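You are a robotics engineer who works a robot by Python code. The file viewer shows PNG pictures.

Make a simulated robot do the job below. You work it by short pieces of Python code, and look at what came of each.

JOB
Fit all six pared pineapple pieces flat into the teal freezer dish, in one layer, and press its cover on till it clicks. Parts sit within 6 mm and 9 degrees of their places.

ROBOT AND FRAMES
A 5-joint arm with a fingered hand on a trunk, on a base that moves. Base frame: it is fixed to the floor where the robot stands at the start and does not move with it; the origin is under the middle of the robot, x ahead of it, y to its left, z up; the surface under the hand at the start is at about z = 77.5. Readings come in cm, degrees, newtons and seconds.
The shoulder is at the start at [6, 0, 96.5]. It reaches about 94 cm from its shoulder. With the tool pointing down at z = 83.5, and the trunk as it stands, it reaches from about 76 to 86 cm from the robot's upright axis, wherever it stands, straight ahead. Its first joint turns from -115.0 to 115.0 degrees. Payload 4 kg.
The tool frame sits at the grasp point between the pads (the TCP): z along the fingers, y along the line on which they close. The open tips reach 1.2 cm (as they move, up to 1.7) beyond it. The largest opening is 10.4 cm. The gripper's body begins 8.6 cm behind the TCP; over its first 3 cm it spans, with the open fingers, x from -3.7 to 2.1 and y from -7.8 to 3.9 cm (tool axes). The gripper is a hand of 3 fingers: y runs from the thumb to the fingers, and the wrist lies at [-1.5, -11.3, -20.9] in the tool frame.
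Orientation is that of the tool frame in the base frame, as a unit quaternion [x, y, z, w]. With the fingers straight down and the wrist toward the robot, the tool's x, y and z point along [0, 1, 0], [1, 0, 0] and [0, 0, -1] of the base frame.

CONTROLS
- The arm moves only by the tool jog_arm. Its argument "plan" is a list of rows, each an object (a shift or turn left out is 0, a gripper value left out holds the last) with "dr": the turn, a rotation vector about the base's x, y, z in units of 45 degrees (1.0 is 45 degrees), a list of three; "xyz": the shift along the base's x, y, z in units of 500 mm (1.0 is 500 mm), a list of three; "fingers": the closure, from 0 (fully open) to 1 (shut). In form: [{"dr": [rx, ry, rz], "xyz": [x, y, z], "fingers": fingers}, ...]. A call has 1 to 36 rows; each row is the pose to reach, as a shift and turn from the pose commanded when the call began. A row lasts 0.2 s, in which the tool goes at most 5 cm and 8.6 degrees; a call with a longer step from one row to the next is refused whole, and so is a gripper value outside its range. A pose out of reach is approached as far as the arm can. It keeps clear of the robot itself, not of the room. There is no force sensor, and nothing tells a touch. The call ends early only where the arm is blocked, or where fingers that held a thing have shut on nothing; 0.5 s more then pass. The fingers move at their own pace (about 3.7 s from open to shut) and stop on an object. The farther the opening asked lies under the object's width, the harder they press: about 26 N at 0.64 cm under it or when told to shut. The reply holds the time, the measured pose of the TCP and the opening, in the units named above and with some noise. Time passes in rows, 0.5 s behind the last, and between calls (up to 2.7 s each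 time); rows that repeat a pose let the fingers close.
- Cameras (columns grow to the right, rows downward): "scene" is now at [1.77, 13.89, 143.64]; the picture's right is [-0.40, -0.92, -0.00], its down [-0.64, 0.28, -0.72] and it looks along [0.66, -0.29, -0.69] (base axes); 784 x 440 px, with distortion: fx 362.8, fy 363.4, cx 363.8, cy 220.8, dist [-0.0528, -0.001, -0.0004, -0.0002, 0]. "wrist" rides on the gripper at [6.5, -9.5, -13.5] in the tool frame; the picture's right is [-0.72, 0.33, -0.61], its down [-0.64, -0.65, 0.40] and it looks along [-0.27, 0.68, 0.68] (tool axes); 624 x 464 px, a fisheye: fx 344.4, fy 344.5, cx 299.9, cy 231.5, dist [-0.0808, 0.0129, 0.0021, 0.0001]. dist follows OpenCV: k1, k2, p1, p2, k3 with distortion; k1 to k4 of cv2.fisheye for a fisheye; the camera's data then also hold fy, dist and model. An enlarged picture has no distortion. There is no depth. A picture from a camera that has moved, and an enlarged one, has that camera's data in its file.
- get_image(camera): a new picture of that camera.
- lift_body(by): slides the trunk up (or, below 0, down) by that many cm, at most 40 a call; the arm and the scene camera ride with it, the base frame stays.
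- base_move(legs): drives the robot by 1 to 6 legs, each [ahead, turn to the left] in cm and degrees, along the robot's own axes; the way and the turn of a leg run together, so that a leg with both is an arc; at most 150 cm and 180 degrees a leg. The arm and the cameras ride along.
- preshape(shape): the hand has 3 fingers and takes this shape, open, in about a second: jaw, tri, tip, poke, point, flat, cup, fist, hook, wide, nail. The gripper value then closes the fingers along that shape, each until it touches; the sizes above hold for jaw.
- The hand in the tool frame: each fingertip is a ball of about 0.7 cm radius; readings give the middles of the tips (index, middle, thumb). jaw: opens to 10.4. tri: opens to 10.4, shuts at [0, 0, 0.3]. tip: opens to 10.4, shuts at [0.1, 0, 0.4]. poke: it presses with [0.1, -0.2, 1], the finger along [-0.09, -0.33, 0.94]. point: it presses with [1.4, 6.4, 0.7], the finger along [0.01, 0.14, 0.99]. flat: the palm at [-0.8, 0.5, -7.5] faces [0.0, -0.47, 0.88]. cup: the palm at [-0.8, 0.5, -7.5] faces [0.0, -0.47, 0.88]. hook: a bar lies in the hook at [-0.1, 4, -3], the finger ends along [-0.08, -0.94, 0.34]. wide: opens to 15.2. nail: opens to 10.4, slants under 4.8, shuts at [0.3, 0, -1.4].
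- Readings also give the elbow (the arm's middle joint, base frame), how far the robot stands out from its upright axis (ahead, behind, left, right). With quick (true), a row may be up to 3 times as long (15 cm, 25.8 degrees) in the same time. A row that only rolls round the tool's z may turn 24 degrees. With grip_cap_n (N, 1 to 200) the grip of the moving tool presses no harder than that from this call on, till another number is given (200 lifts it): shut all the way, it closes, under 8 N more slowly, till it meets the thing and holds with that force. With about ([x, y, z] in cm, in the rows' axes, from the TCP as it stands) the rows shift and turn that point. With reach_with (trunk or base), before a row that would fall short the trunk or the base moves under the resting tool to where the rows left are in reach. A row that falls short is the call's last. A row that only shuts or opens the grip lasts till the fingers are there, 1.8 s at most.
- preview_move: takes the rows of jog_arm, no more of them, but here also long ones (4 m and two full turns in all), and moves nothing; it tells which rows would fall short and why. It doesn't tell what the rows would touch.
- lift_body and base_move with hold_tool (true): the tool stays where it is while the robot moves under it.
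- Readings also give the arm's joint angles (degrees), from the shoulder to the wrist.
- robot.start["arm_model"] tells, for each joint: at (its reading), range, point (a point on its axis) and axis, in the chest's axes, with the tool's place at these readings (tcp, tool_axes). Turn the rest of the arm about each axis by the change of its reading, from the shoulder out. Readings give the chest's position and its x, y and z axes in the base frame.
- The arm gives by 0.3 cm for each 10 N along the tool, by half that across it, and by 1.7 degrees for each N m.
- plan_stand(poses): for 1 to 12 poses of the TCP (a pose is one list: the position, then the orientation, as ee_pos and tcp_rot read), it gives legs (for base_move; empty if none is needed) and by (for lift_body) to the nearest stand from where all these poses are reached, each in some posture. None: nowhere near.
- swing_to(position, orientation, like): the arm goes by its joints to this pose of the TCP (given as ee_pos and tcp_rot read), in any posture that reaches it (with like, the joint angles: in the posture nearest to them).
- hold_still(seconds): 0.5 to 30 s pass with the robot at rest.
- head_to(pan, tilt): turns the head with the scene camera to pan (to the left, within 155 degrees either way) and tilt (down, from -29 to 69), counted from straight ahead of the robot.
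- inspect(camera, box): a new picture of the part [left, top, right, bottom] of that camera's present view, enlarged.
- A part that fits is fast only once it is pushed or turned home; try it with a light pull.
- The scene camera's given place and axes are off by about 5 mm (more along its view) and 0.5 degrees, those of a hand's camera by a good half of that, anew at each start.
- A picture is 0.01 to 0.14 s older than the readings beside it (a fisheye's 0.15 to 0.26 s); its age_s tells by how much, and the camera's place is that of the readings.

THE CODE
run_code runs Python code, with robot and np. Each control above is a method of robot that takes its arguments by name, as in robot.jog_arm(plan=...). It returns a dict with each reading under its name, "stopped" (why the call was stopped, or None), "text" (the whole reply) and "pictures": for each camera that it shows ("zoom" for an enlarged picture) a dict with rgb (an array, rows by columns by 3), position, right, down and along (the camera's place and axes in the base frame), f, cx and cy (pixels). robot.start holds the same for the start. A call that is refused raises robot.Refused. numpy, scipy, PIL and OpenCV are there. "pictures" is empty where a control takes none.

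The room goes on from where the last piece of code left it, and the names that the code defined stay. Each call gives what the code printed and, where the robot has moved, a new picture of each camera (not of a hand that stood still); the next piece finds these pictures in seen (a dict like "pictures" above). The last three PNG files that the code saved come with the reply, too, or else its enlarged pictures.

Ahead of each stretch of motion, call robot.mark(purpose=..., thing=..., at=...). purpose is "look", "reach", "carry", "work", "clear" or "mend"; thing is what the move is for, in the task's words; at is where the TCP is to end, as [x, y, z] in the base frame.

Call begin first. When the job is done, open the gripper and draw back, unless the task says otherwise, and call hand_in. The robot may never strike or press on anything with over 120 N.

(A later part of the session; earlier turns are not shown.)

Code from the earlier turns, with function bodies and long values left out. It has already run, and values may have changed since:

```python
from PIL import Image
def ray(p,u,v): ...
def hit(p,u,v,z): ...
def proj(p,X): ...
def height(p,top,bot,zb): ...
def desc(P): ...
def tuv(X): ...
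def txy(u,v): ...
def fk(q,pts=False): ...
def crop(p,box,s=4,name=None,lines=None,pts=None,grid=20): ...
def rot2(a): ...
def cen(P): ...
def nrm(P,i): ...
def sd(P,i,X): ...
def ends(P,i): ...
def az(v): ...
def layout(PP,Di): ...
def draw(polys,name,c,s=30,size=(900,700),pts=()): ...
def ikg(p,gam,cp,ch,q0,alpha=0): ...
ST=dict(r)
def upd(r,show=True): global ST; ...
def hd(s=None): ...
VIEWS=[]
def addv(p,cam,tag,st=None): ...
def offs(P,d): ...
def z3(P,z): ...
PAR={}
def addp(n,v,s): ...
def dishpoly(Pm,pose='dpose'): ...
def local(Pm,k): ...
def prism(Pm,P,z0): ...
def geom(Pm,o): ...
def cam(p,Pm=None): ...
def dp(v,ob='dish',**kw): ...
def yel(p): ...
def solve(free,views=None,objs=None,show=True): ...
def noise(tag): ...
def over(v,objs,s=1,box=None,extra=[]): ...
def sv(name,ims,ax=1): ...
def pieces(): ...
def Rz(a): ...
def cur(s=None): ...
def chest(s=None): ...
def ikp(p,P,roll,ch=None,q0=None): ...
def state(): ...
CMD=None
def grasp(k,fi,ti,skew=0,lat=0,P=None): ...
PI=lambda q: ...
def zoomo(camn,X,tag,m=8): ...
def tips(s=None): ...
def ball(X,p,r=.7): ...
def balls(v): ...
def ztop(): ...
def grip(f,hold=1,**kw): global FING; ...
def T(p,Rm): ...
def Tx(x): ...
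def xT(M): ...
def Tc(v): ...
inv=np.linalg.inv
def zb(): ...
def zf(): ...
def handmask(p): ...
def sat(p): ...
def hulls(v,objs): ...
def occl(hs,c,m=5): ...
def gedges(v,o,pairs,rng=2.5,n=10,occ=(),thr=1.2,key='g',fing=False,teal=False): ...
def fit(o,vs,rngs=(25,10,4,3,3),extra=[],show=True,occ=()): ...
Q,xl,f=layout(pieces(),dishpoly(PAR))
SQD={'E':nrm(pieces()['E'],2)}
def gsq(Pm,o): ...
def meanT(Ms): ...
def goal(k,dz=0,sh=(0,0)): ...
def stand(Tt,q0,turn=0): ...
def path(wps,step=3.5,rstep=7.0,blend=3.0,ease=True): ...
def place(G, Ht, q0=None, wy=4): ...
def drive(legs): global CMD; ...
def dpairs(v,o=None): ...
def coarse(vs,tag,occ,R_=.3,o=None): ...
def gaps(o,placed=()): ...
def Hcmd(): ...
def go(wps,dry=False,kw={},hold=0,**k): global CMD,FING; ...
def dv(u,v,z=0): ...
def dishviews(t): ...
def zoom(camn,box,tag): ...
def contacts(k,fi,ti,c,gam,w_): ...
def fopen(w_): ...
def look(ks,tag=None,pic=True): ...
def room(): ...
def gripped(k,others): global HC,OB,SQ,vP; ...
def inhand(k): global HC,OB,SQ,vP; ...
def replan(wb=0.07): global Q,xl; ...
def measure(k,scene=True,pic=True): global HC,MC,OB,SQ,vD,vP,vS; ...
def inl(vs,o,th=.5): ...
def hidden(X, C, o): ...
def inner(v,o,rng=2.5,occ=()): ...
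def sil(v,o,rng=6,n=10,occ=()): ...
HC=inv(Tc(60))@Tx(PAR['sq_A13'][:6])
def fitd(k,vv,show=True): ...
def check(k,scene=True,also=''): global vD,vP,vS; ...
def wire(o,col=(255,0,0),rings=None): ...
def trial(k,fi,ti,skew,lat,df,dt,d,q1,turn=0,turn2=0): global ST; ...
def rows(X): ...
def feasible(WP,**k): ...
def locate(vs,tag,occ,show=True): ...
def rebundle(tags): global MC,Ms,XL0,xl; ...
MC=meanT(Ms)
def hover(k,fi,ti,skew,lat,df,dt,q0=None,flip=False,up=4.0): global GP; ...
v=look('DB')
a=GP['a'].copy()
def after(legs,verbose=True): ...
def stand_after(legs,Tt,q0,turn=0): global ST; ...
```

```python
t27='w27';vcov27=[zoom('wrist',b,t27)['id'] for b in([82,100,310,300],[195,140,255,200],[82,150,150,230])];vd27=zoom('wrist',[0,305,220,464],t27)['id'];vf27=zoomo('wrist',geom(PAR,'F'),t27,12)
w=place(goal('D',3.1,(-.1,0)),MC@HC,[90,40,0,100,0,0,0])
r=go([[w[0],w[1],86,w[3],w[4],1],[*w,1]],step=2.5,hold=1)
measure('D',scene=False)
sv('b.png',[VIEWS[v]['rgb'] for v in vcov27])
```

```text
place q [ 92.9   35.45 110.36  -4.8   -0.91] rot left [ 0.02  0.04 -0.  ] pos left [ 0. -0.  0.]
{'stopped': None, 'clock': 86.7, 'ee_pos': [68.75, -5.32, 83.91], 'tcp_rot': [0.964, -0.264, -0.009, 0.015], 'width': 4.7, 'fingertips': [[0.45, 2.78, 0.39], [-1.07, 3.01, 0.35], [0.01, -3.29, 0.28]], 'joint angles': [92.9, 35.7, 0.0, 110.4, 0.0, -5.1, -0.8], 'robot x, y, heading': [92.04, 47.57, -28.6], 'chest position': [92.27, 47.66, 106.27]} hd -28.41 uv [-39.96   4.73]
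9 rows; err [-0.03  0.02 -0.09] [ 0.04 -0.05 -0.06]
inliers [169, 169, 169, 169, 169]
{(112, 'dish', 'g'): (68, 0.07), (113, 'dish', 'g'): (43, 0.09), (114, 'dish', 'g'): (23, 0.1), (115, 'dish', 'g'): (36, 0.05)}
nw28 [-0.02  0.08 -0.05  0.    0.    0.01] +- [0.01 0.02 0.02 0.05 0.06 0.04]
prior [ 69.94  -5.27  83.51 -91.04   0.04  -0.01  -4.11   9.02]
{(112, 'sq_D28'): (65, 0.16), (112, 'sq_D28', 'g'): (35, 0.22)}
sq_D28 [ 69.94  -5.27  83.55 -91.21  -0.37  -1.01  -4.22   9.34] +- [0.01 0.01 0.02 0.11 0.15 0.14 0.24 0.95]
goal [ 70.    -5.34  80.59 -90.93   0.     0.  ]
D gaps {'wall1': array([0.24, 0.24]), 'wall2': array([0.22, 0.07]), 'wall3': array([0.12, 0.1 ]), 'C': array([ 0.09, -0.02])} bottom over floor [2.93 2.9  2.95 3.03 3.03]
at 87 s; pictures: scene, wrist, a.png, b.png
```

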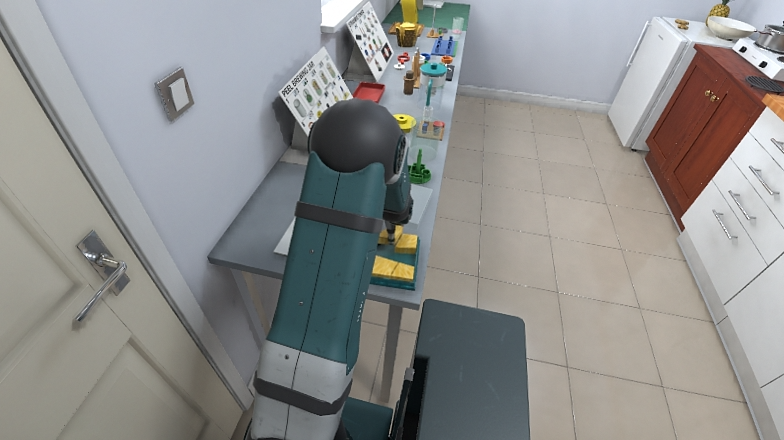

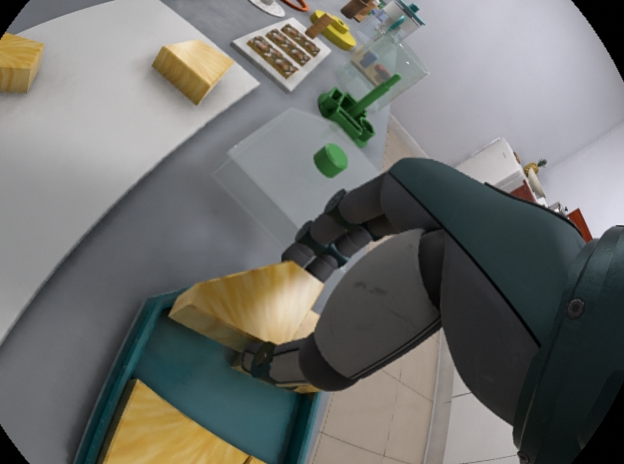

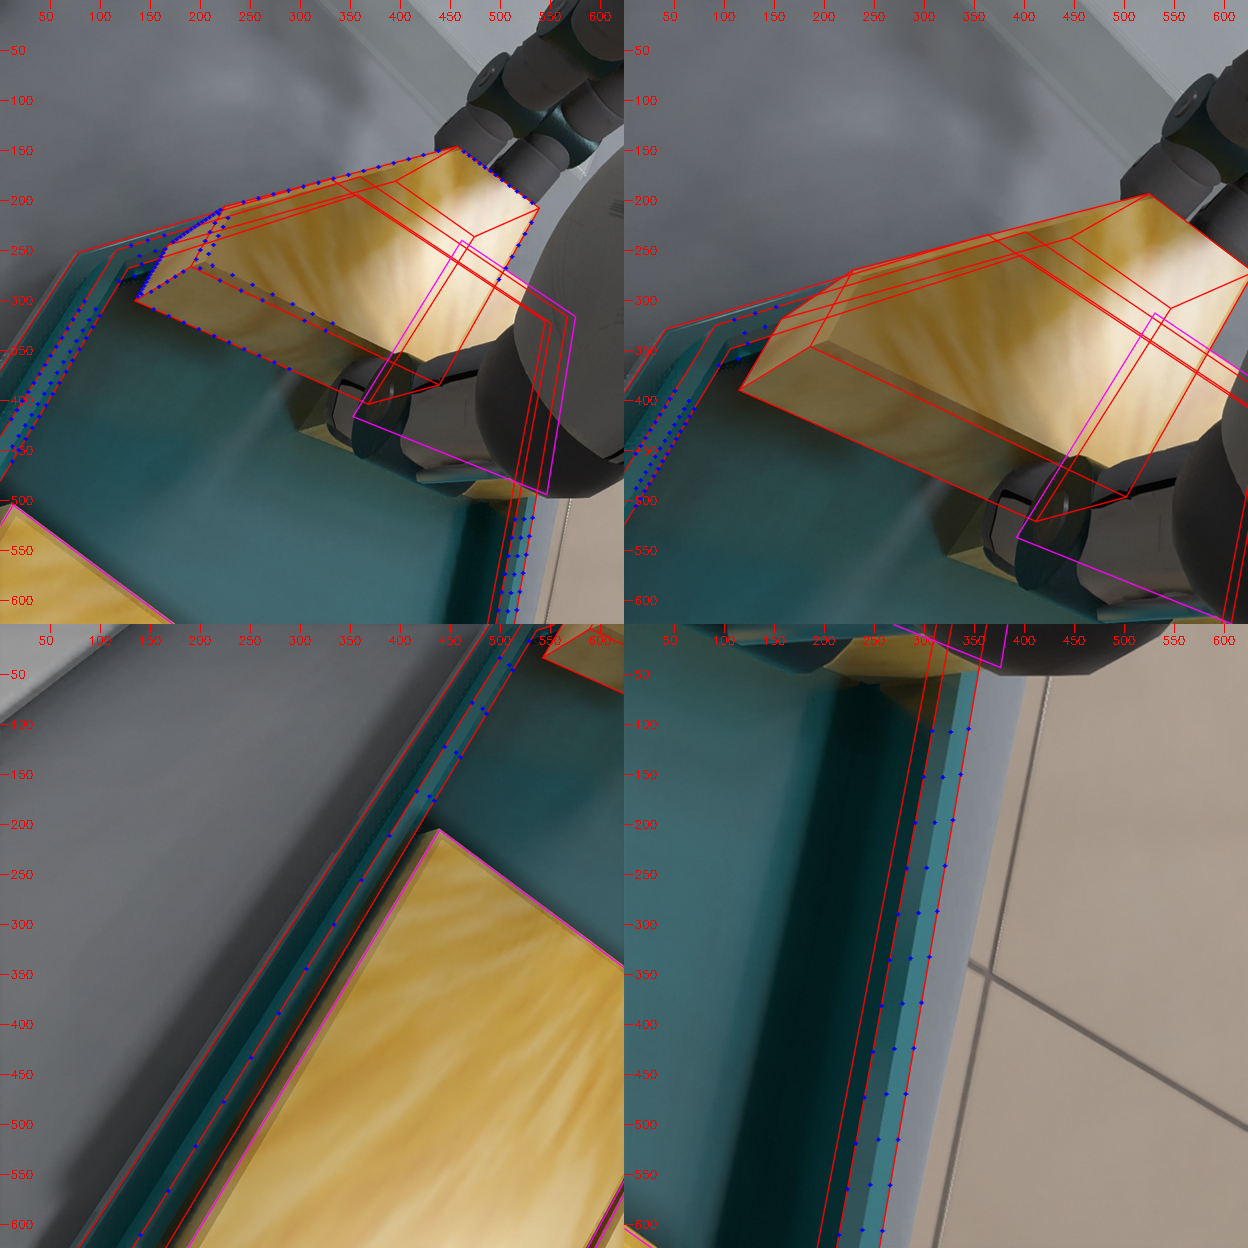

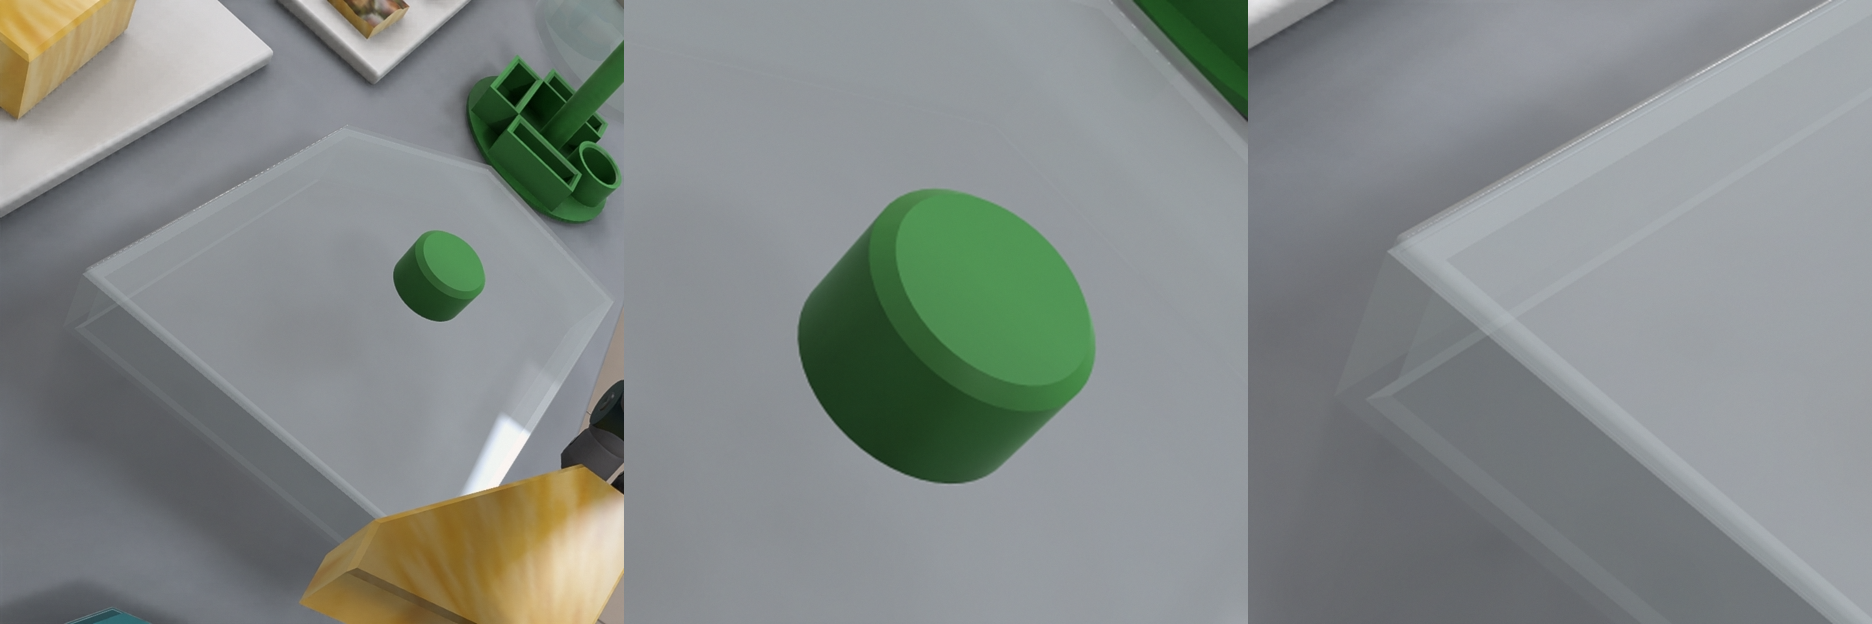

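```python
H=Hcmd();w1=place(goal('D',2.6,(-.02,.07)),H);w2=place(goal('D',1.7,(-.04,.0)),H);w=place(goal('D',0.9,(-.03,.0)),H)
r=go([[*w1,1],[*w2,1],[*w,1]],step=.6,blend=.3,hold=1)
measure('D')
```

```text
place q [ 92.72  35.9  110.46  -5.55  -1.12] rot left [-0.47 -0.79  0.04] pos left [-0.  0. -0.]
place q [ 92.79  37.06 110.38  -6.64  -1.2 ] rot left [-0.44 -0.74  0.04] pos left [-0.  0. -0.]
place q [ 92.79  38.14 110.22  -7.56  -1.2 ] rot left [-0.44 -0.74  0.04] pos left [-0.  0. -0.]
{'stopped': None, 'clock': 88.5, 'ee_pos': [68.69, -5.28, 81.75], 'tcp_rot': [0.965, -0.262, -0.012, 0.016], 'width': 4.7, 'fingertips': [[0.45, 2.78, 0.39], [-1.07, 3.01, 0.35], [0.01, -3.29, 0.28]], 'joint angles': [92.9, 38.4, 0.0, 110.2, 0.0, -7.7, -1.2], 'robot x, y, heading': [92.04, 47.57, -28.6], 'chest position': [92.27, 47.66, 106.27]} hd -28.41 uv [-39.96   4.73]
8 rows; err [-0.16  0.1  -0.19] [ 0.1   0.05 -0.14]
inliers [160, 167, 167, 167, 167]
{(116, 'dish', 'g'): (68, 0.09), (117, 'dish', 'g'): (41, 0.09), (118, 'dish', 'g'): (22, 0.11), (119, 'dish', 'g'): (36, 0.05)}
nw29 [-0.   -0.13  0.03 -0.05  0.01 -0.04] +- [0.01 0.02 0.02 0.05 0.06 0.03]
prior [ 69.94  -5.25  81.5  -90.83  -0.34  -0.75  -4.22   9.34]
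{(116, 'sq_D29'): (53, 0.24), (116, 'sq_D29', 'g'): (44, 0.14)}
sq_D29 [ 69.92  -5.26  81.49 -90.92  -0.18  -0.63  -4.21   8.9 ] +- [0.01 0.01 0.02 0.12 0.17 0.16 0.25 0.96]
inliers [6, 26]
{(120, 'dish', 'g'): (28, 0.13)}
ns29 [-0.05 -0.02  0.01 -0.03  0.04 -0.02] +- [0.06 0.06 0.07 0.04 0.04 0.05]
{(116, 'sq_D29'): (52, 0.24), (116, 'sq_D29', 'g'): (44, 0.08), (120, 'sq_D29'): (15, 2.91)}
sq_D29 [ 69.91  -5.26  81.47 -91.01  -0.21  -0.66  -4.12   9.01] +- [0.01 0.01 0.02 0.11 0.16 0.16 0.25 0.96]
goal [ 70.    -5.34  80.59 -90.93   0.     0.  ]
D gaps {'wall1': array([0.22, 0.23]), 'wall2': array([0.23, 0.11]), 'wall3': array([0.17, 0.15]), 'C': array([ 0.05, -0.04])} bottom over floor [0.86 0.84 0.87 0.92 0.93]
at 89 s; pictures: scene, wrist, a.png, b.png
```

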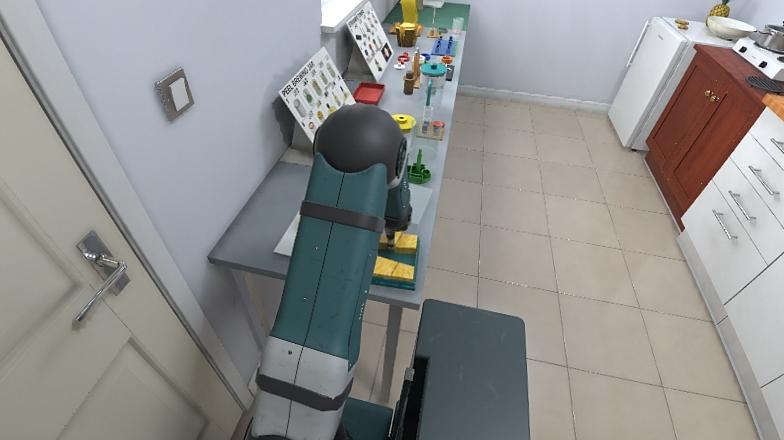

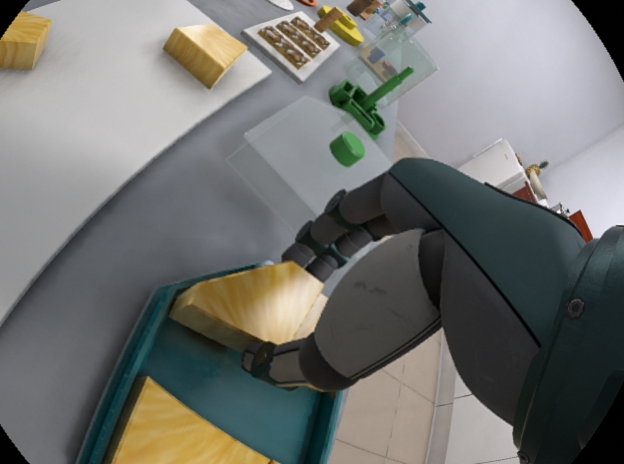

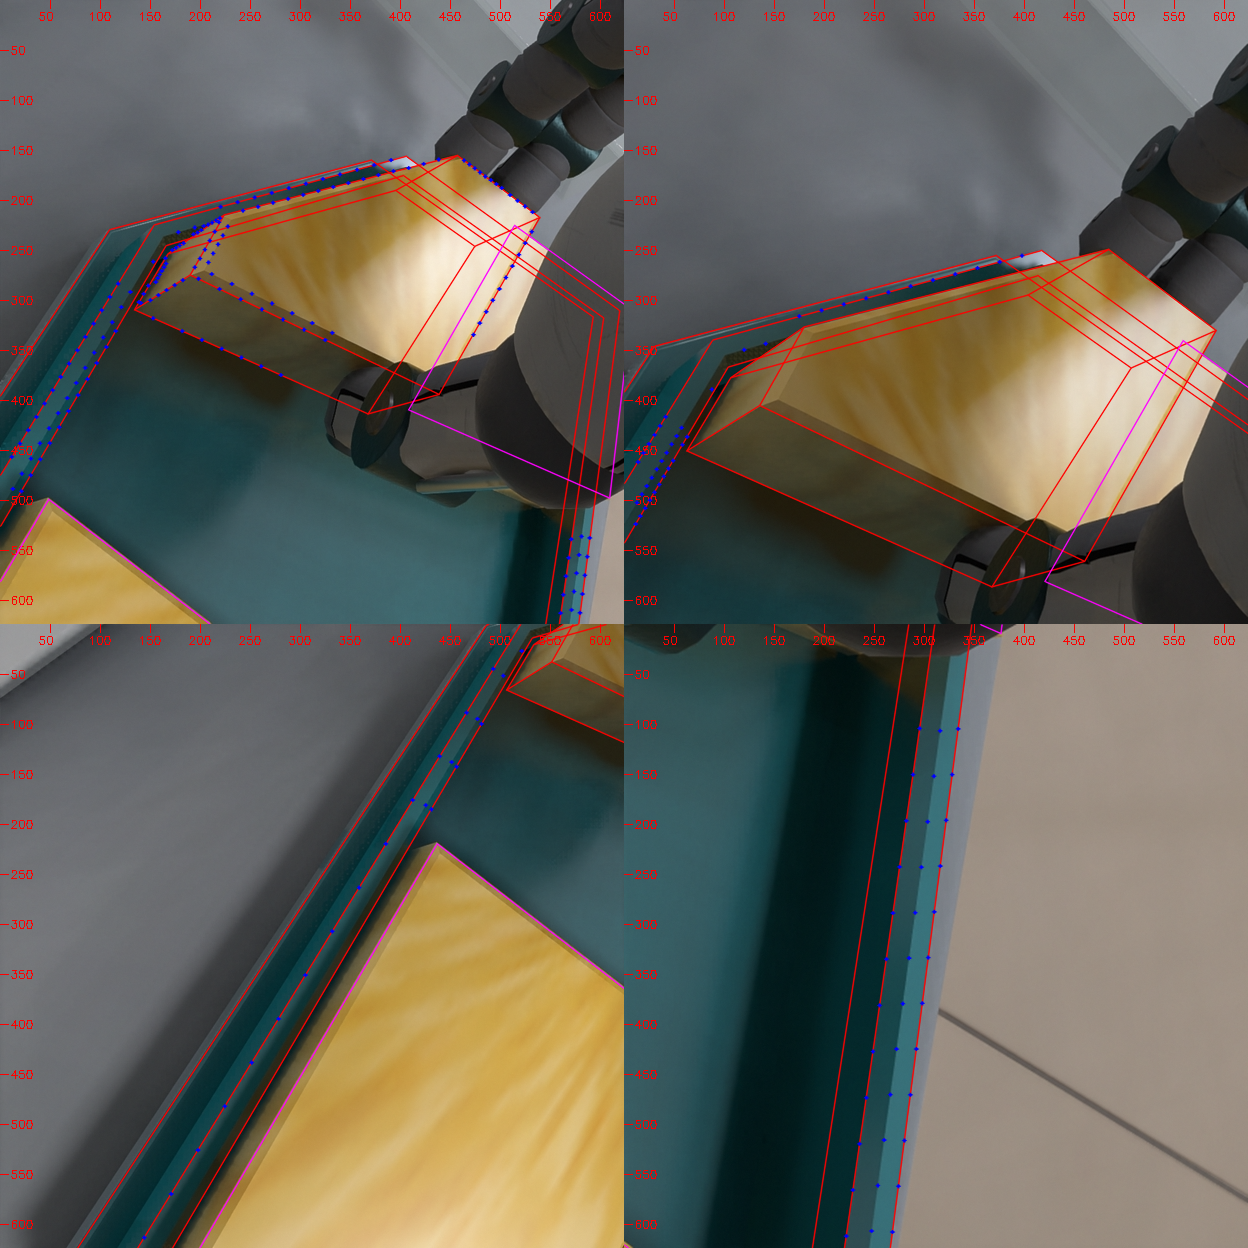

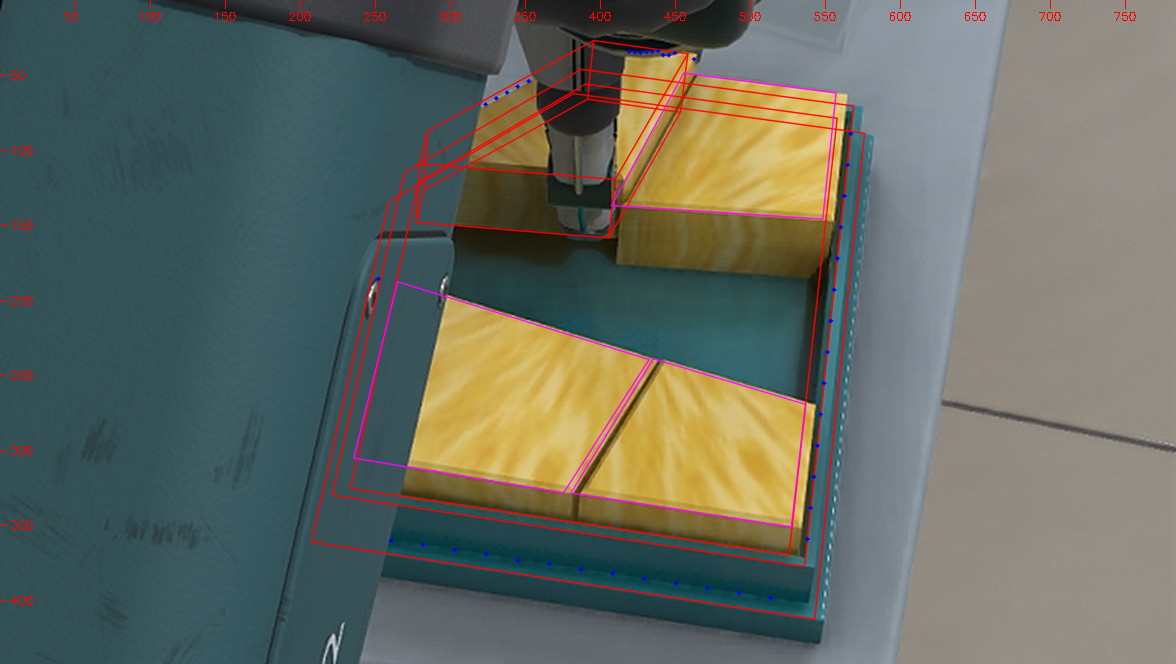

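```python
w=place(goal('D',0.36,(.02,.0)),Hcmd())
r=go([[*w,1]],step=.5,ease=False)
robot.mark(purpose='clear',thing='pineapple piece',at=[*w[:2].round(1),87.0])
r=grip(0.40,hold=0)
w[2]+=6;r=go([[*w,0.32]],step=2,hold=1)
check('D',scene=False,also='C');replan()
```

```text
place q [ 92.68  38.87 110.14  -8.37  -1.2 ] rot left [-0.34 -0.57  0.03] pos left [-0.  0. -0.]
{'stopped': None, 'clock': 89.2, 'ee_pos': [68.81, -5.4, 81.24], 'tcp_rot': [0.965, -0.261, -0.011, 0.016], 'width': 4.7, 'fingertips': [[0.45, 2.78, 0.39], [-1.07, 3.01, 0.35], [0.01, -3.29, 0.28]], 'joint angles': [92.8, 39.3, 0.0, 109.9, 0.0, -8.2, -1.2], 'robot x, y, heading': [92.04, 47.57, -28.6], 'chest position': [92.26, 47.65, 106.27]} hd -28.41 uv [-39.95   4.73]
2 rows; err [-0.11  0.07 -0.18] [ 0.21 -0.15 -0.14]
{'stopped': None, 'clock': 90.3, 'ee_pos': [68.91, -5.41, 81.29], 'tcp_rot': [0.965, -0.261, -0.011, 0.017], 'width': 6.29, 'fingertips': [[0.63, 3.8, 0.4], [-1.08, 3.8, 0.41], [0.01, -3.99, 0.31]], 'joint angles': [92.8, 39.2, 0.0, 109.9, 0.0, -8.2, -1.1], 'robot x, y, heading': [92.04, 47.57, -28.6], 'chest position': [92.27, 47.67, 106.27]} hd -28.41 uv [-39.97   4.73]
{'stopped': None, 'clock': 91.8, 'ee_pos': [68.9, -5.36, 87.35], 'tcp_rot': [0.965, -0.261, -0.011, 0.017], 'width': 7.04, 'fingertips': [[0.63, 4.15, 0.41], [-1.08, 4.14, 0.34], [-0.08, -4.3, 0.3]], 'joint angles': [92.8, 31.4, 0.0, 110.4, 0.0, -0.9, -1.1], 'robot x, y, heading': [92.04, 47.57, -28.6], 'chest position': [92.27, 47.67, 106.27]} hd -28.41 uv [-39.97   4.73]
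7 rows; err [-0.02  0.11 -0.07] [ 0.1  -0.12 -0.14]
inliers [169, 156, 153, 169, 154]
{(121, 'dish', 'g'): (60, 0.15), (122, 'dish', 'g'): (46, 0.05), (123, 'dish', 'g'): (45, 0.07), (124, 'dish', 'g'): (19, 0.18)}
nw30 [ 0.04 -0.05  0.   -0.01 -0.01  0.03] +- [0.02 0.02 0.02 0.05 0.06 0.04]
D [82, 83, 82, 75, 66, 83, 82] [ 69.93  -5.35 -91.1 ] off nominal [-0.06 -0.03 -0.08]
D gaps {'wall1': array([0.03, 0.03]), 'wall2': array([0.08, 0.06]), 'wall3': array([0.13, 0.11]), 'C': array([0.08, 0.04])} bottom over floor [0. 0. 0. 0. 0.]
C [71, 46, 71, 71, 48, 71, 71] [ 65.41  -3.65 173.49] off nominal [ 0.04  0.07 -0.02]
C gaps {'wall0': array([0.1 , 0.08]), 'wall1': array([0.15, 0.16]), 'D': array([0.09, 0.09])} bottom over floor [0. 0. 0. 0.]
gaps [0.12 0.12 0.17 0.15 0.12 0.08 0.11 0.1  0.14 0.15 0.12 0.14 0.12 0.21] shift [[0.0, 0.0, 0.0], [-0.03, -0.02, -0.22], [0.0, 0.0, 0.0], [0.01, -0.03, 0.09], [0.0, 0.0, 0.0], [0.01, 0.08, -0.04]]
at 92 s; pictures: scene, wrist, a.png
```

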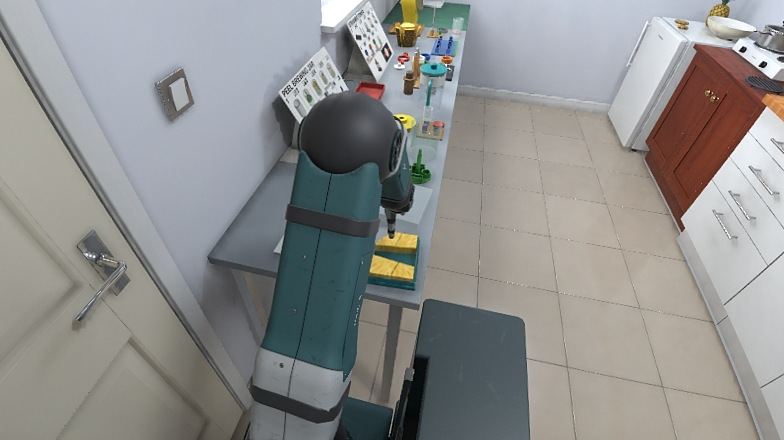

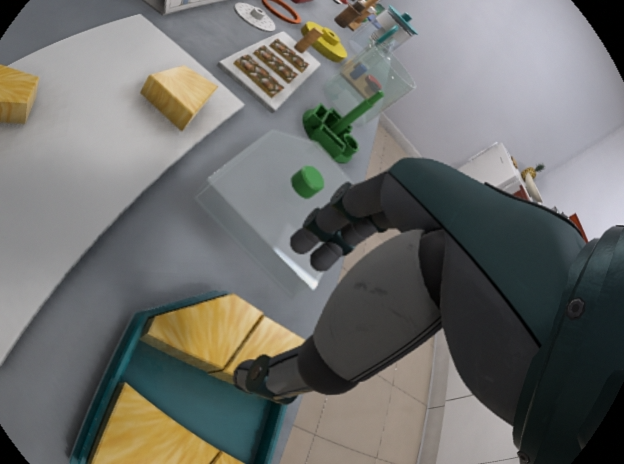

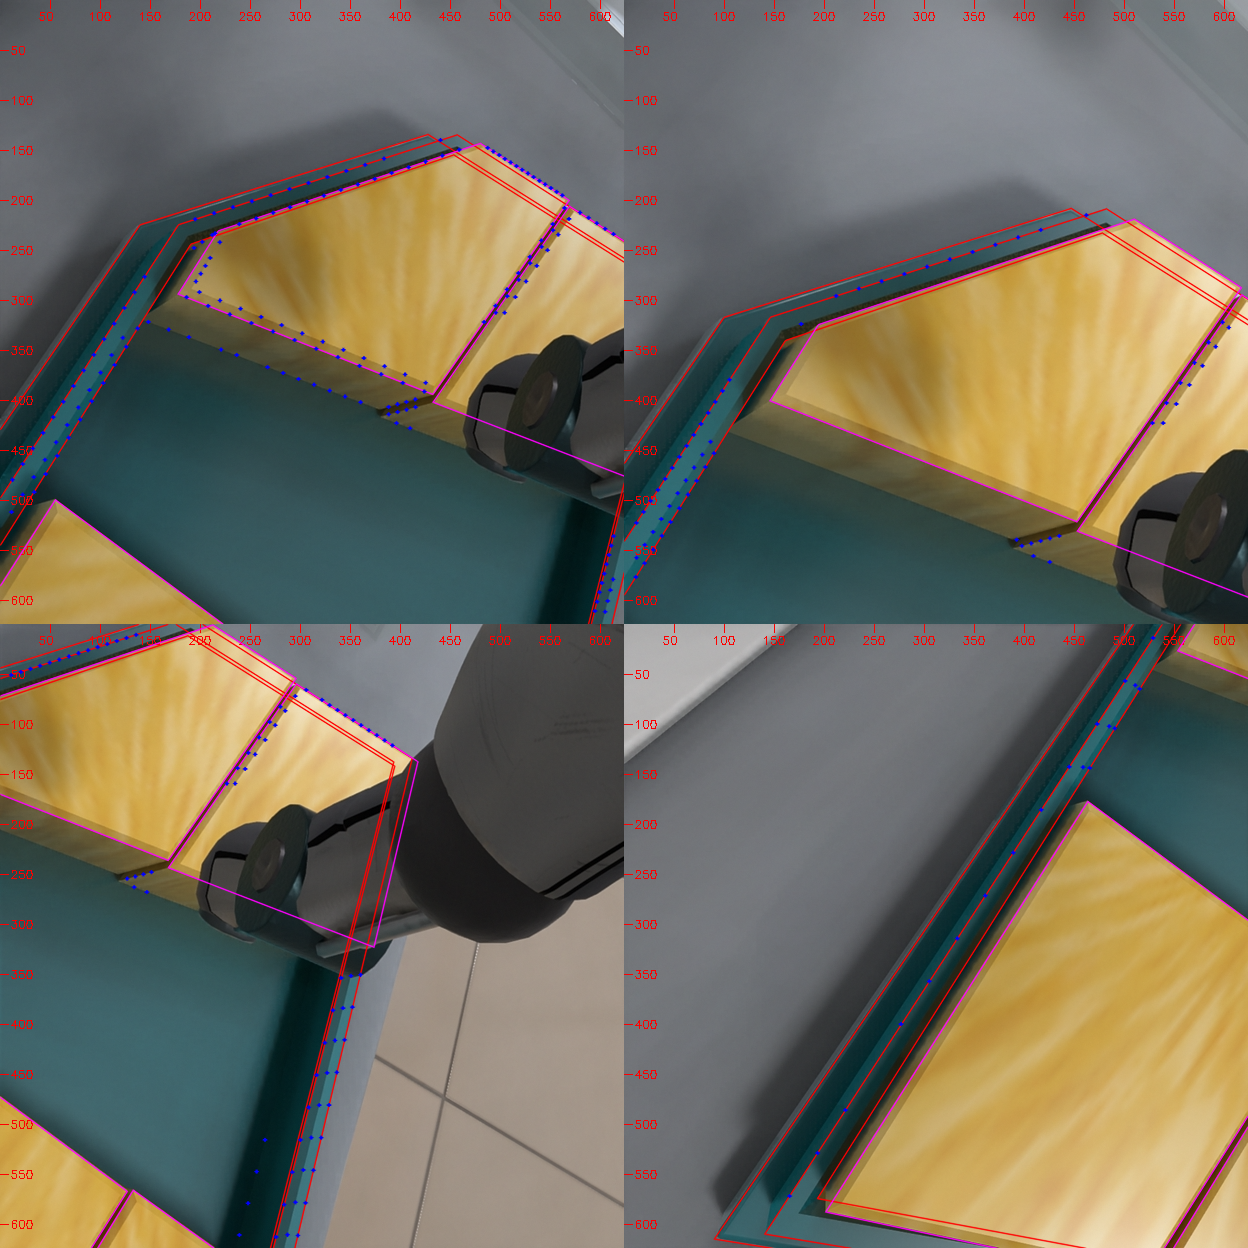

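```python
def withbase(legs,f):
    global ST
    cp,h=after(legs);S_=ST;ST=dict(ST);ST['chest position']=cp;ST['chest axes']=Rz(h).T
    try: return f()
    finally: ST=S_
contacts('F',2,0,*grasp('F',2,0,8,0));contacts('B',2,0,*grasp('B',2,0,8,0));contacts('B',2,0,*grasp('B',2,0,10,-.2))
L=[[-70,91],[-26,0]]
def tr():
    trial('F',2,0,8,0,.6,.4,0,[90,30,0,120,0,-10,0])
    for d in(-8,-12,-16): trial('B',2,0,8,0,.4,.6,d,[90,50,0,86,0,80,175])
withbase(L,tr)
```

```text
contact room [[2.9, 1.95], [1.22, 3.63], [2.39, 3.69]]
contact room [[2.7, 2.09], [1.02, 3.78], [0.8, 2.29]]
contact room [[2.61, 2.19], [0.94, 3.86], [1.14, 1.95]]
ends [ 30.45 -39.58] psi 90.4 nearest to table 38.2
F d 0 [ 30.45 -39.58] pick [100.55  46.71  93.68   3.28  -7.77] 0.0 tilt x -4.6 place (array([104.78,  28.26, 132.34, -16.93,  -7.77,  22.03]), array([  8.42, -39.75]), np.float64(1.722355591482483e-11))
B d -8 [ 38.45 -39.52] pick [ 81.45  60.83  66.67  11.15 -19.44] 0.0 tilt x -12.6 place (array([114.14,  74.07,  39.53, 107.76, 160.56,  41.74]), array([ -3.29, -39.84]), np.float64(2.6201263381153694e-14))
B d -12 [ 42.45 -39.49] pick [ 78.62  62.35  63.37  13.52 -15.83] 0.0 tilt x -10.2 place (array([111.31,  70.15,  47.15, 103.47, 164.17,  43.09]), array([ -0.63, -39.82]), np.float64(2.2050494763448114e-10))
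B d -16 [ 46.45 -39.46] pick [ 75.84  64.31  59.27  16.11 -12.32] 0.0 tilt x -7.9 place (array([108.54,  67.48,  52.37, 100.47, 167.68,  44.58]), array([  1.88, -39.8 ]), np.float64(1.1095568908103814e-12))
at 92 s; pictures: none, as the robot has not moved
```

```python
c,gam,w_=grasp('F',2,0,8,.15)
robot.mark(purpose='reach',thing='pineapple piece',at=[*c.round(1),80.7])
drive([[-70,91],[-32,0]])
r=hover('F',2,0,8,.15,.62,.4)
v=look('FB');print('tool by camera - cmd',(Tc(v)@inv(MC))[:3,3]-CMD[0]);room()
```

```text
{'stopped': None, 'clock': 97.8, 'ee_pos': [70.99, -21.29, 87.4], 'tcp_rot': [0.866, 0.499, 0.002, 0.018], 'width': 7.04, 'fingertips': [[0.63, 4.15, 0.41], [-1.08, 4.14, 0.34], [-0.08, -4.3, 0.3]], 'joint angles': [92.7, 31.4, 0.0, 110.4, 0.0, -0.8, -1.1], 'robot x, y, heading': [17.81, 1.76, 61.8], 'chest position': [17.83, 1.83, 106.34]} hd 61.76 uv [ 35.33 -39.67]
contact room [[3.05, 1.8], [1.37, 3.48], [2.24, 3.84]]
grasp [ 73.89 -26.82  80.73] [95.51 46.14 95.02  2.91 -2.51] 1.5772627648402704e-10 tool z [-0.03 -0.01 -1.  ] w 5.303524937099148
every row is in reach
{'stopped': None, 'clock': 99.2, 'ee_pos': [73.79, -26.83, 84.82], 'tcp_rot': [0.874, 0.485, -0.013, -0.001], 'width': 7.04, 'fingertips': [[0.63, 4.15, 0.41], [-1.08, 4.14, 0.34], [-0.08, -4.3, 0.3]], 'joint angles': [95.6, 41.5, 0.0, 95.8, 0.0, 6.5, -2.3], 'robot x, y, heading': [17.82, 1.76, 61.8], 'chest position': [17.75, 1.79, 106.42]} hd 61.78 uv [ 35.41 -39.73]
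6 rows; err [-0.1  -0.01  0.09] [ 0.04 -0.34 -0.2 ]
{(125, 'F'): (41, 0.14), (126, 'B'): (60, 0.36), (125, 'F', 'g'): (40, 0.14), (126, 'B', 'g'): (39, 0.23)}
nw31 [ 0.03 -0.04  0.05 -0.03  0.05 -0.01] +- [0.01 0.02 0.01 0.04 0.04 0.02]
mount [  6.42  -9.02 -13.22 153.3  -43.21 -21.89] mean [  6.44  -9.11 -13.35 153.28 -43.23 -21.78]
tool by camera - cmd [-0.07 -0.09 -0.03]
room {'F': array([0.66, 0.89, 0.95])} depth [0.66 0.55 0.38]
at 99 s; pictures: scene, wrist, a.png
```

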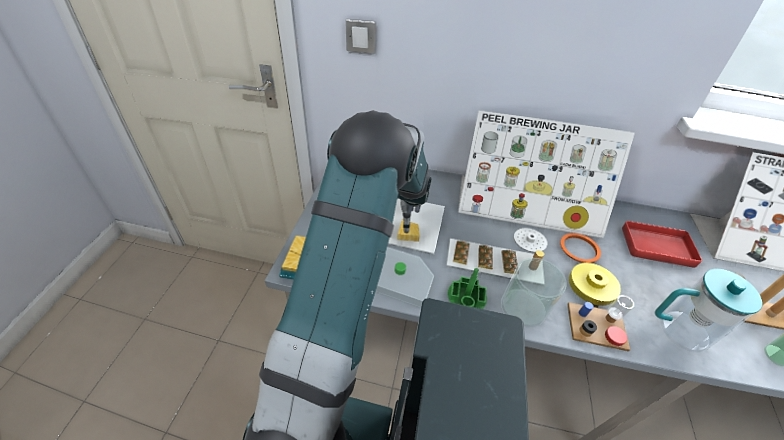

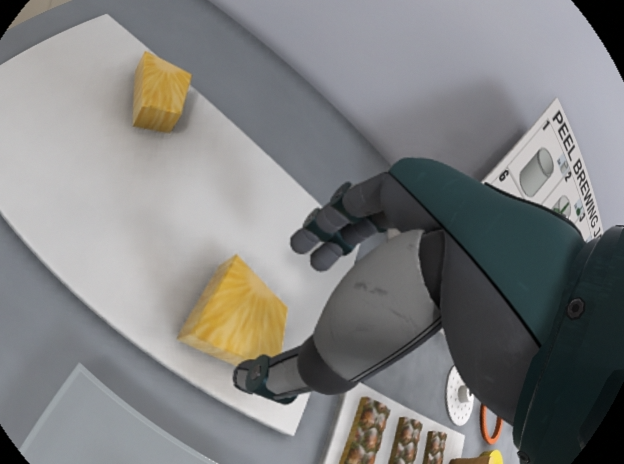

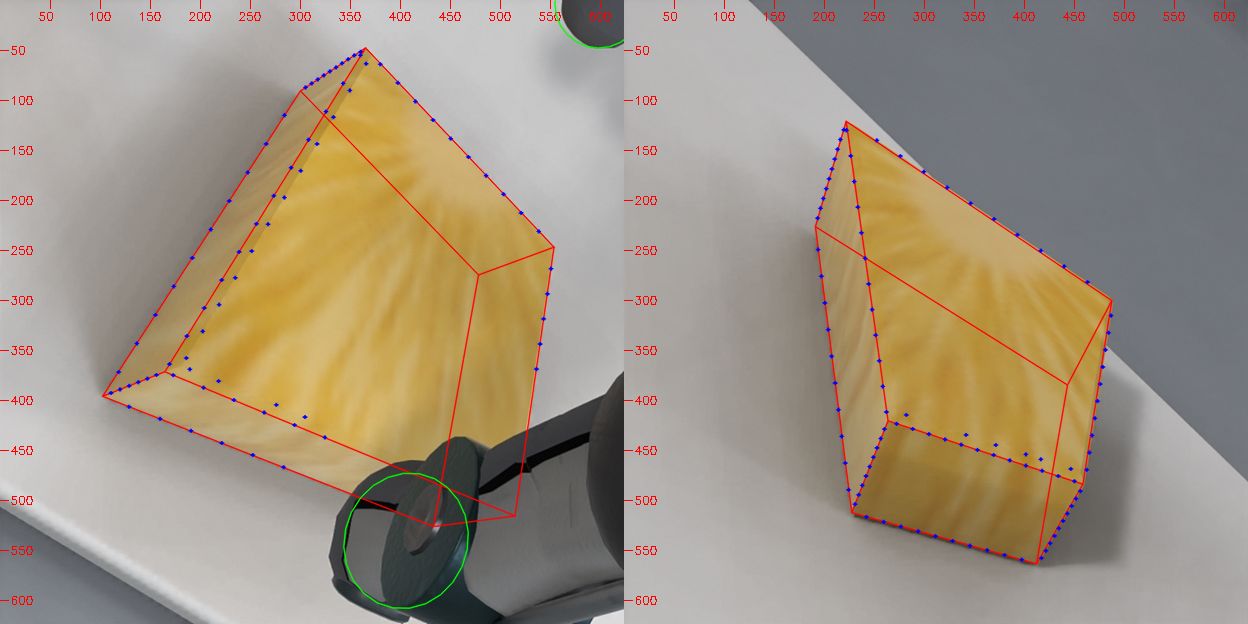

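```python
vcov31=zoom('wrist',[15,355,200,464],'w31')['id']
a=GP['w'].copy();a[:3]-=.6*((Tc(v)@inv(MC))[:3,3]-CMD[0]);a[:2]+=.13*SQD['F']+.15*rot2(90)@SQD['F'];GP['a']=a
r=go([[*a,GP['f']]],step=1.5,ease=False);r=grip(1.0,grip_cap_n=8)
gripped('F','B');Image.open('a.png').save('b.png')
if 4.2<ST['width']<5.3:
    robot.mark(purpose='carry',thing='pineapple piece',at=[*cen(Q['F']).round(1),81.3])
    a=a.copy();a[2]+=5.5;r=go([[*a,1]],step=1.5);inhand('F')
    print(stand(goal('F')@inv(MC@HC),[90,30,0,120,0,-10,0]))
```

```text
{'stopped': None, 'clock': 100.4, 'ee_pos': [74.14, -26.76, 80.69], 'tcp_rot': [0.873, 0.487, -0.016, -0.001], 'width': 7.04, 'fingertips': [[0.63, 4.15, 0.41], [-1.08, 4.14, 0.34], [-0.08, -4.3, 0.3]], 'joint angles': [95.4, 46.5, 0.0, 94.5, 0.0, 2.9, -2.5], 'robot x, y, heading': [17.82, 1.76, 61.8], 'chest position': [17.76, 1.78, 106.42]} hd 61.78 uv [ 35.41 -39.71]
4 rows; err [ 0.02 -0.05 -0.06] [-0.12 -0.04 -0.22]
{'stopped': None, 'clock': 102.4, 'ee_pos': [74.16, -26.76, 80.7], 'tcp_rot': [0.873, 0.487, -0.015, -0.002], 'width': 4.6, 'fingertips': [[0.6, 3.06, 0.42], [-1.06, 2.82, 0.38], [-0.01, -3.33, 0.35]], 'joint angles': [95.4, 46.5, 0.0, 94.5, 0.0, 2.9, -2.4], 'robot x, y, heading': [17.82, 1.76, 61.8], 'chest position': [17.76, 1.78, 106.42]} hd 61.78 uv [ 35.41 -39.71]
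{(128, 'B'): (60, 0.28)}
nw32 [ 0.06  0.04 -0.07 -0.   -0.02 -0.01] +- [0.02 0.02 0.03 0.06 0.05 0.05]
{(129, 'sq_F32'): (45, 0.07), (129, 'sq_F32', 'g'): (35, 0.07)}
sq_F32 [ 73.81 -26.83  80.29  -0.11  -0.02  -0.07  -4.45   1.3 ] +- [0.01 0.01 0.01 0.13 0.14 0.15 0.23 2.43]
was at [ 73.79 -26.94]
in tool [  -0.17   -0.28    0.29  121.6     0.99 -178.71] tip depth [0.8  0.72 0.61]
{'stopped': None, 'clock': 103.9, 'ee_pos': [74.17, -26.69, 86.14], 'tcp_rot': [0.873, 0.488, -0.015, -0.001], 'width': 4.54, 'fingertips': [[0.65, 2.88, 0.34], [-1.06, 2.82, 0.38], [-0.01, -3.33, 0.35]], 'joint angles': [95.3, 40.2, 0.0, 95.1, 0.0, 8.6, -2.3], 'robot x, y, heading': [17.82, 1.76, 61.8], 'chest position': [17.76, 1.78, 106.42]} hd 61.78 uv [ 35.41 -39.71]
7 rows; err [ 0.05  0.02 -0.11] [-0.06 -0.14 -0.12]
prior [ 73.76 -26.82  85.92  -0.09  -0.02  -0.06  -4.45   1.3 ]
{(130, 'sq_F33'): (44, 0.09), (130, 'sq_F33', 'g'): (32, 0.05)}
sq_F33 [ 73.74 -26.84  85.91   0.36  -0.21  -0.06  -4.54   1.34] +- [0.01 0.02 0.03 0.1  0.15 0.2  0.24 0.95]
(array([ 99.59,  28.23, 133.53, -17.69,  -1.93,  23.24]), array([ 12.17, -39.56]), np.float64(1.9326762412674725e-12))
at 104 s; pictures: scene, wrist, b.png, a.png
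```

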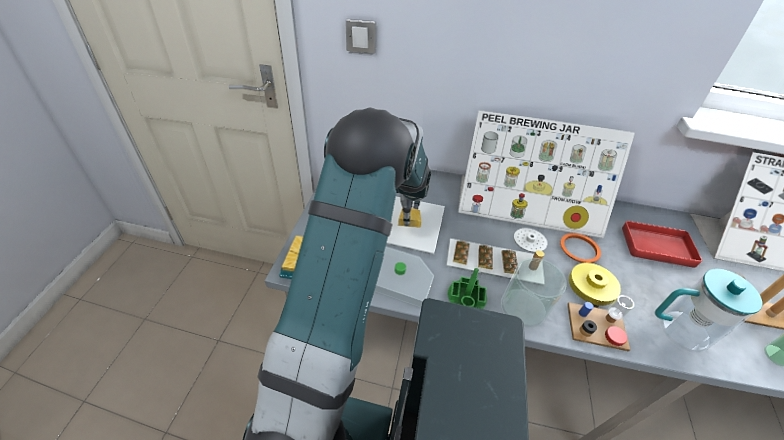

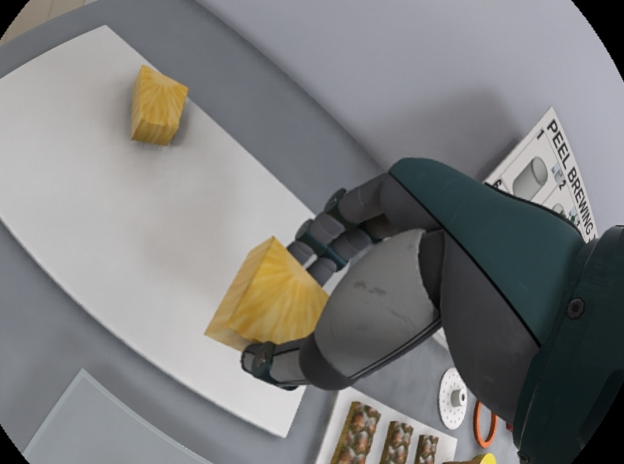

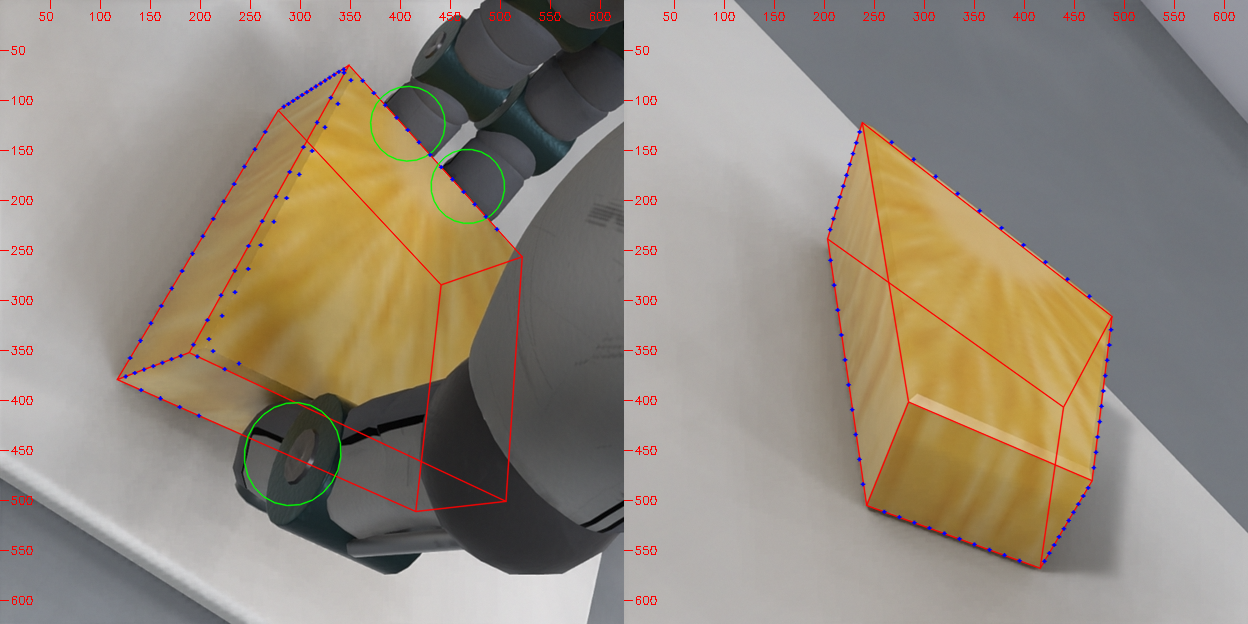

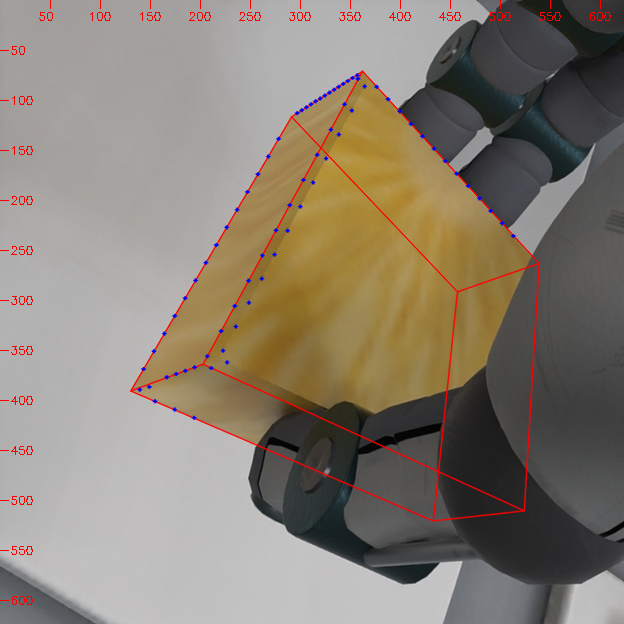

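```python
drive([[23.0,0]])
w=place(goal('F',3.2,(0,-.1)),MC@HC,[90,30,0,120,0,-10,0])
r=go([[w[0],w[1],85.8,w[3],w[4],1],[*w,1]],step=3,hold=1)
measure('F',scene=False)
```

```text
{'stopped': None, 'clock': 105.9, 'ee_pos': [85.12, -6.19, 86.23], 'tcp_rot': [0.873, 0.488, -0.015, -0.001], 'width': 4.58, 'fingertips': [[0.59, 3.04, 0.37], [-1.06, 2.82, 0.38], [0.11, -3.31, 0.28]], 'joint angles': [95.3, 40.2, 0.0, 95.1, 0.0, 8.6, -2.4], 'robot x, y, heading': [28.8, 22.19, 62.0], 'chest position': [28.83, 22.25, 106.41]} hd 61.82 uv [ 12.14 -39.49]
place q [ 99.71  22.44 134.32 -12.68  -2.02] rot left [-0.04  0.03 -0.  ] pos left [0. 0. 0.]
{'stopped': None, 'clock': 108.2, 'ee_pos': [67.67, 1.02, 84.11], 'tcp_rot': [0.892, 0.452, -0.014, -0.005], 'width': 4.55, 'fingertips': [[0.61, 2.89, 0.43], [-1.06, 2.82, 0.38], [-0.1, -3.35, 0.29]], 'joint angles': [99.7, 22.6, 0.0, 134.1, 0.0, -12.6, -2.0], 'robot x, y, heading': [28.79, 22.17, 62.0], 'chest position': [28.81, 22.2, 106.41]} hd 61.83 uv [ 12.19 -39.48]
11 rows; err [-0.15 -0.13  0.02] [0.09 0.11 0.01]
inliers [127, 127, 127, 127, 129]
{(131, 'dish', 'g'): (53, 0.11), (132, 'dish', 'g'): (33, 0.21), (133, 'dish', 'g'): (15, 0.12), (134, 'dish', 'g'): (33, 0.14)}
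nw34 [ 0.02  0.22  0.08  0.02 -0.01  0.15] +- [0.02 0.02 0.02 0.05 0.05 0.04]
prior [67.47  1.26 83.74 -4.16  0.04  0.03 -4.54  1.34]
{(131, 'sq_F34'): (44, 0.04), (131, 'sq_F34', 'g'): (37, 0.05)}
sq_F34 [67.49  1.26 83.75 -4.24  0.53  0.51 -4.48  1.26] +- [0.01 0.02 0.03 0.09 0.15 0.17 0.24 0.96]
goal [67.56  1.12 80.59 -4.23  0.    0.  ]
F gaps {'wall0': array([ 0.04, -0.01]), 'A': array([-0.01,  0.04]), 'C': array([0.2 , 0.24])} bottom over floor [3.21 3.18 3.13 3.13]
at 108 s; pictures: scene, wrist, a.png
```

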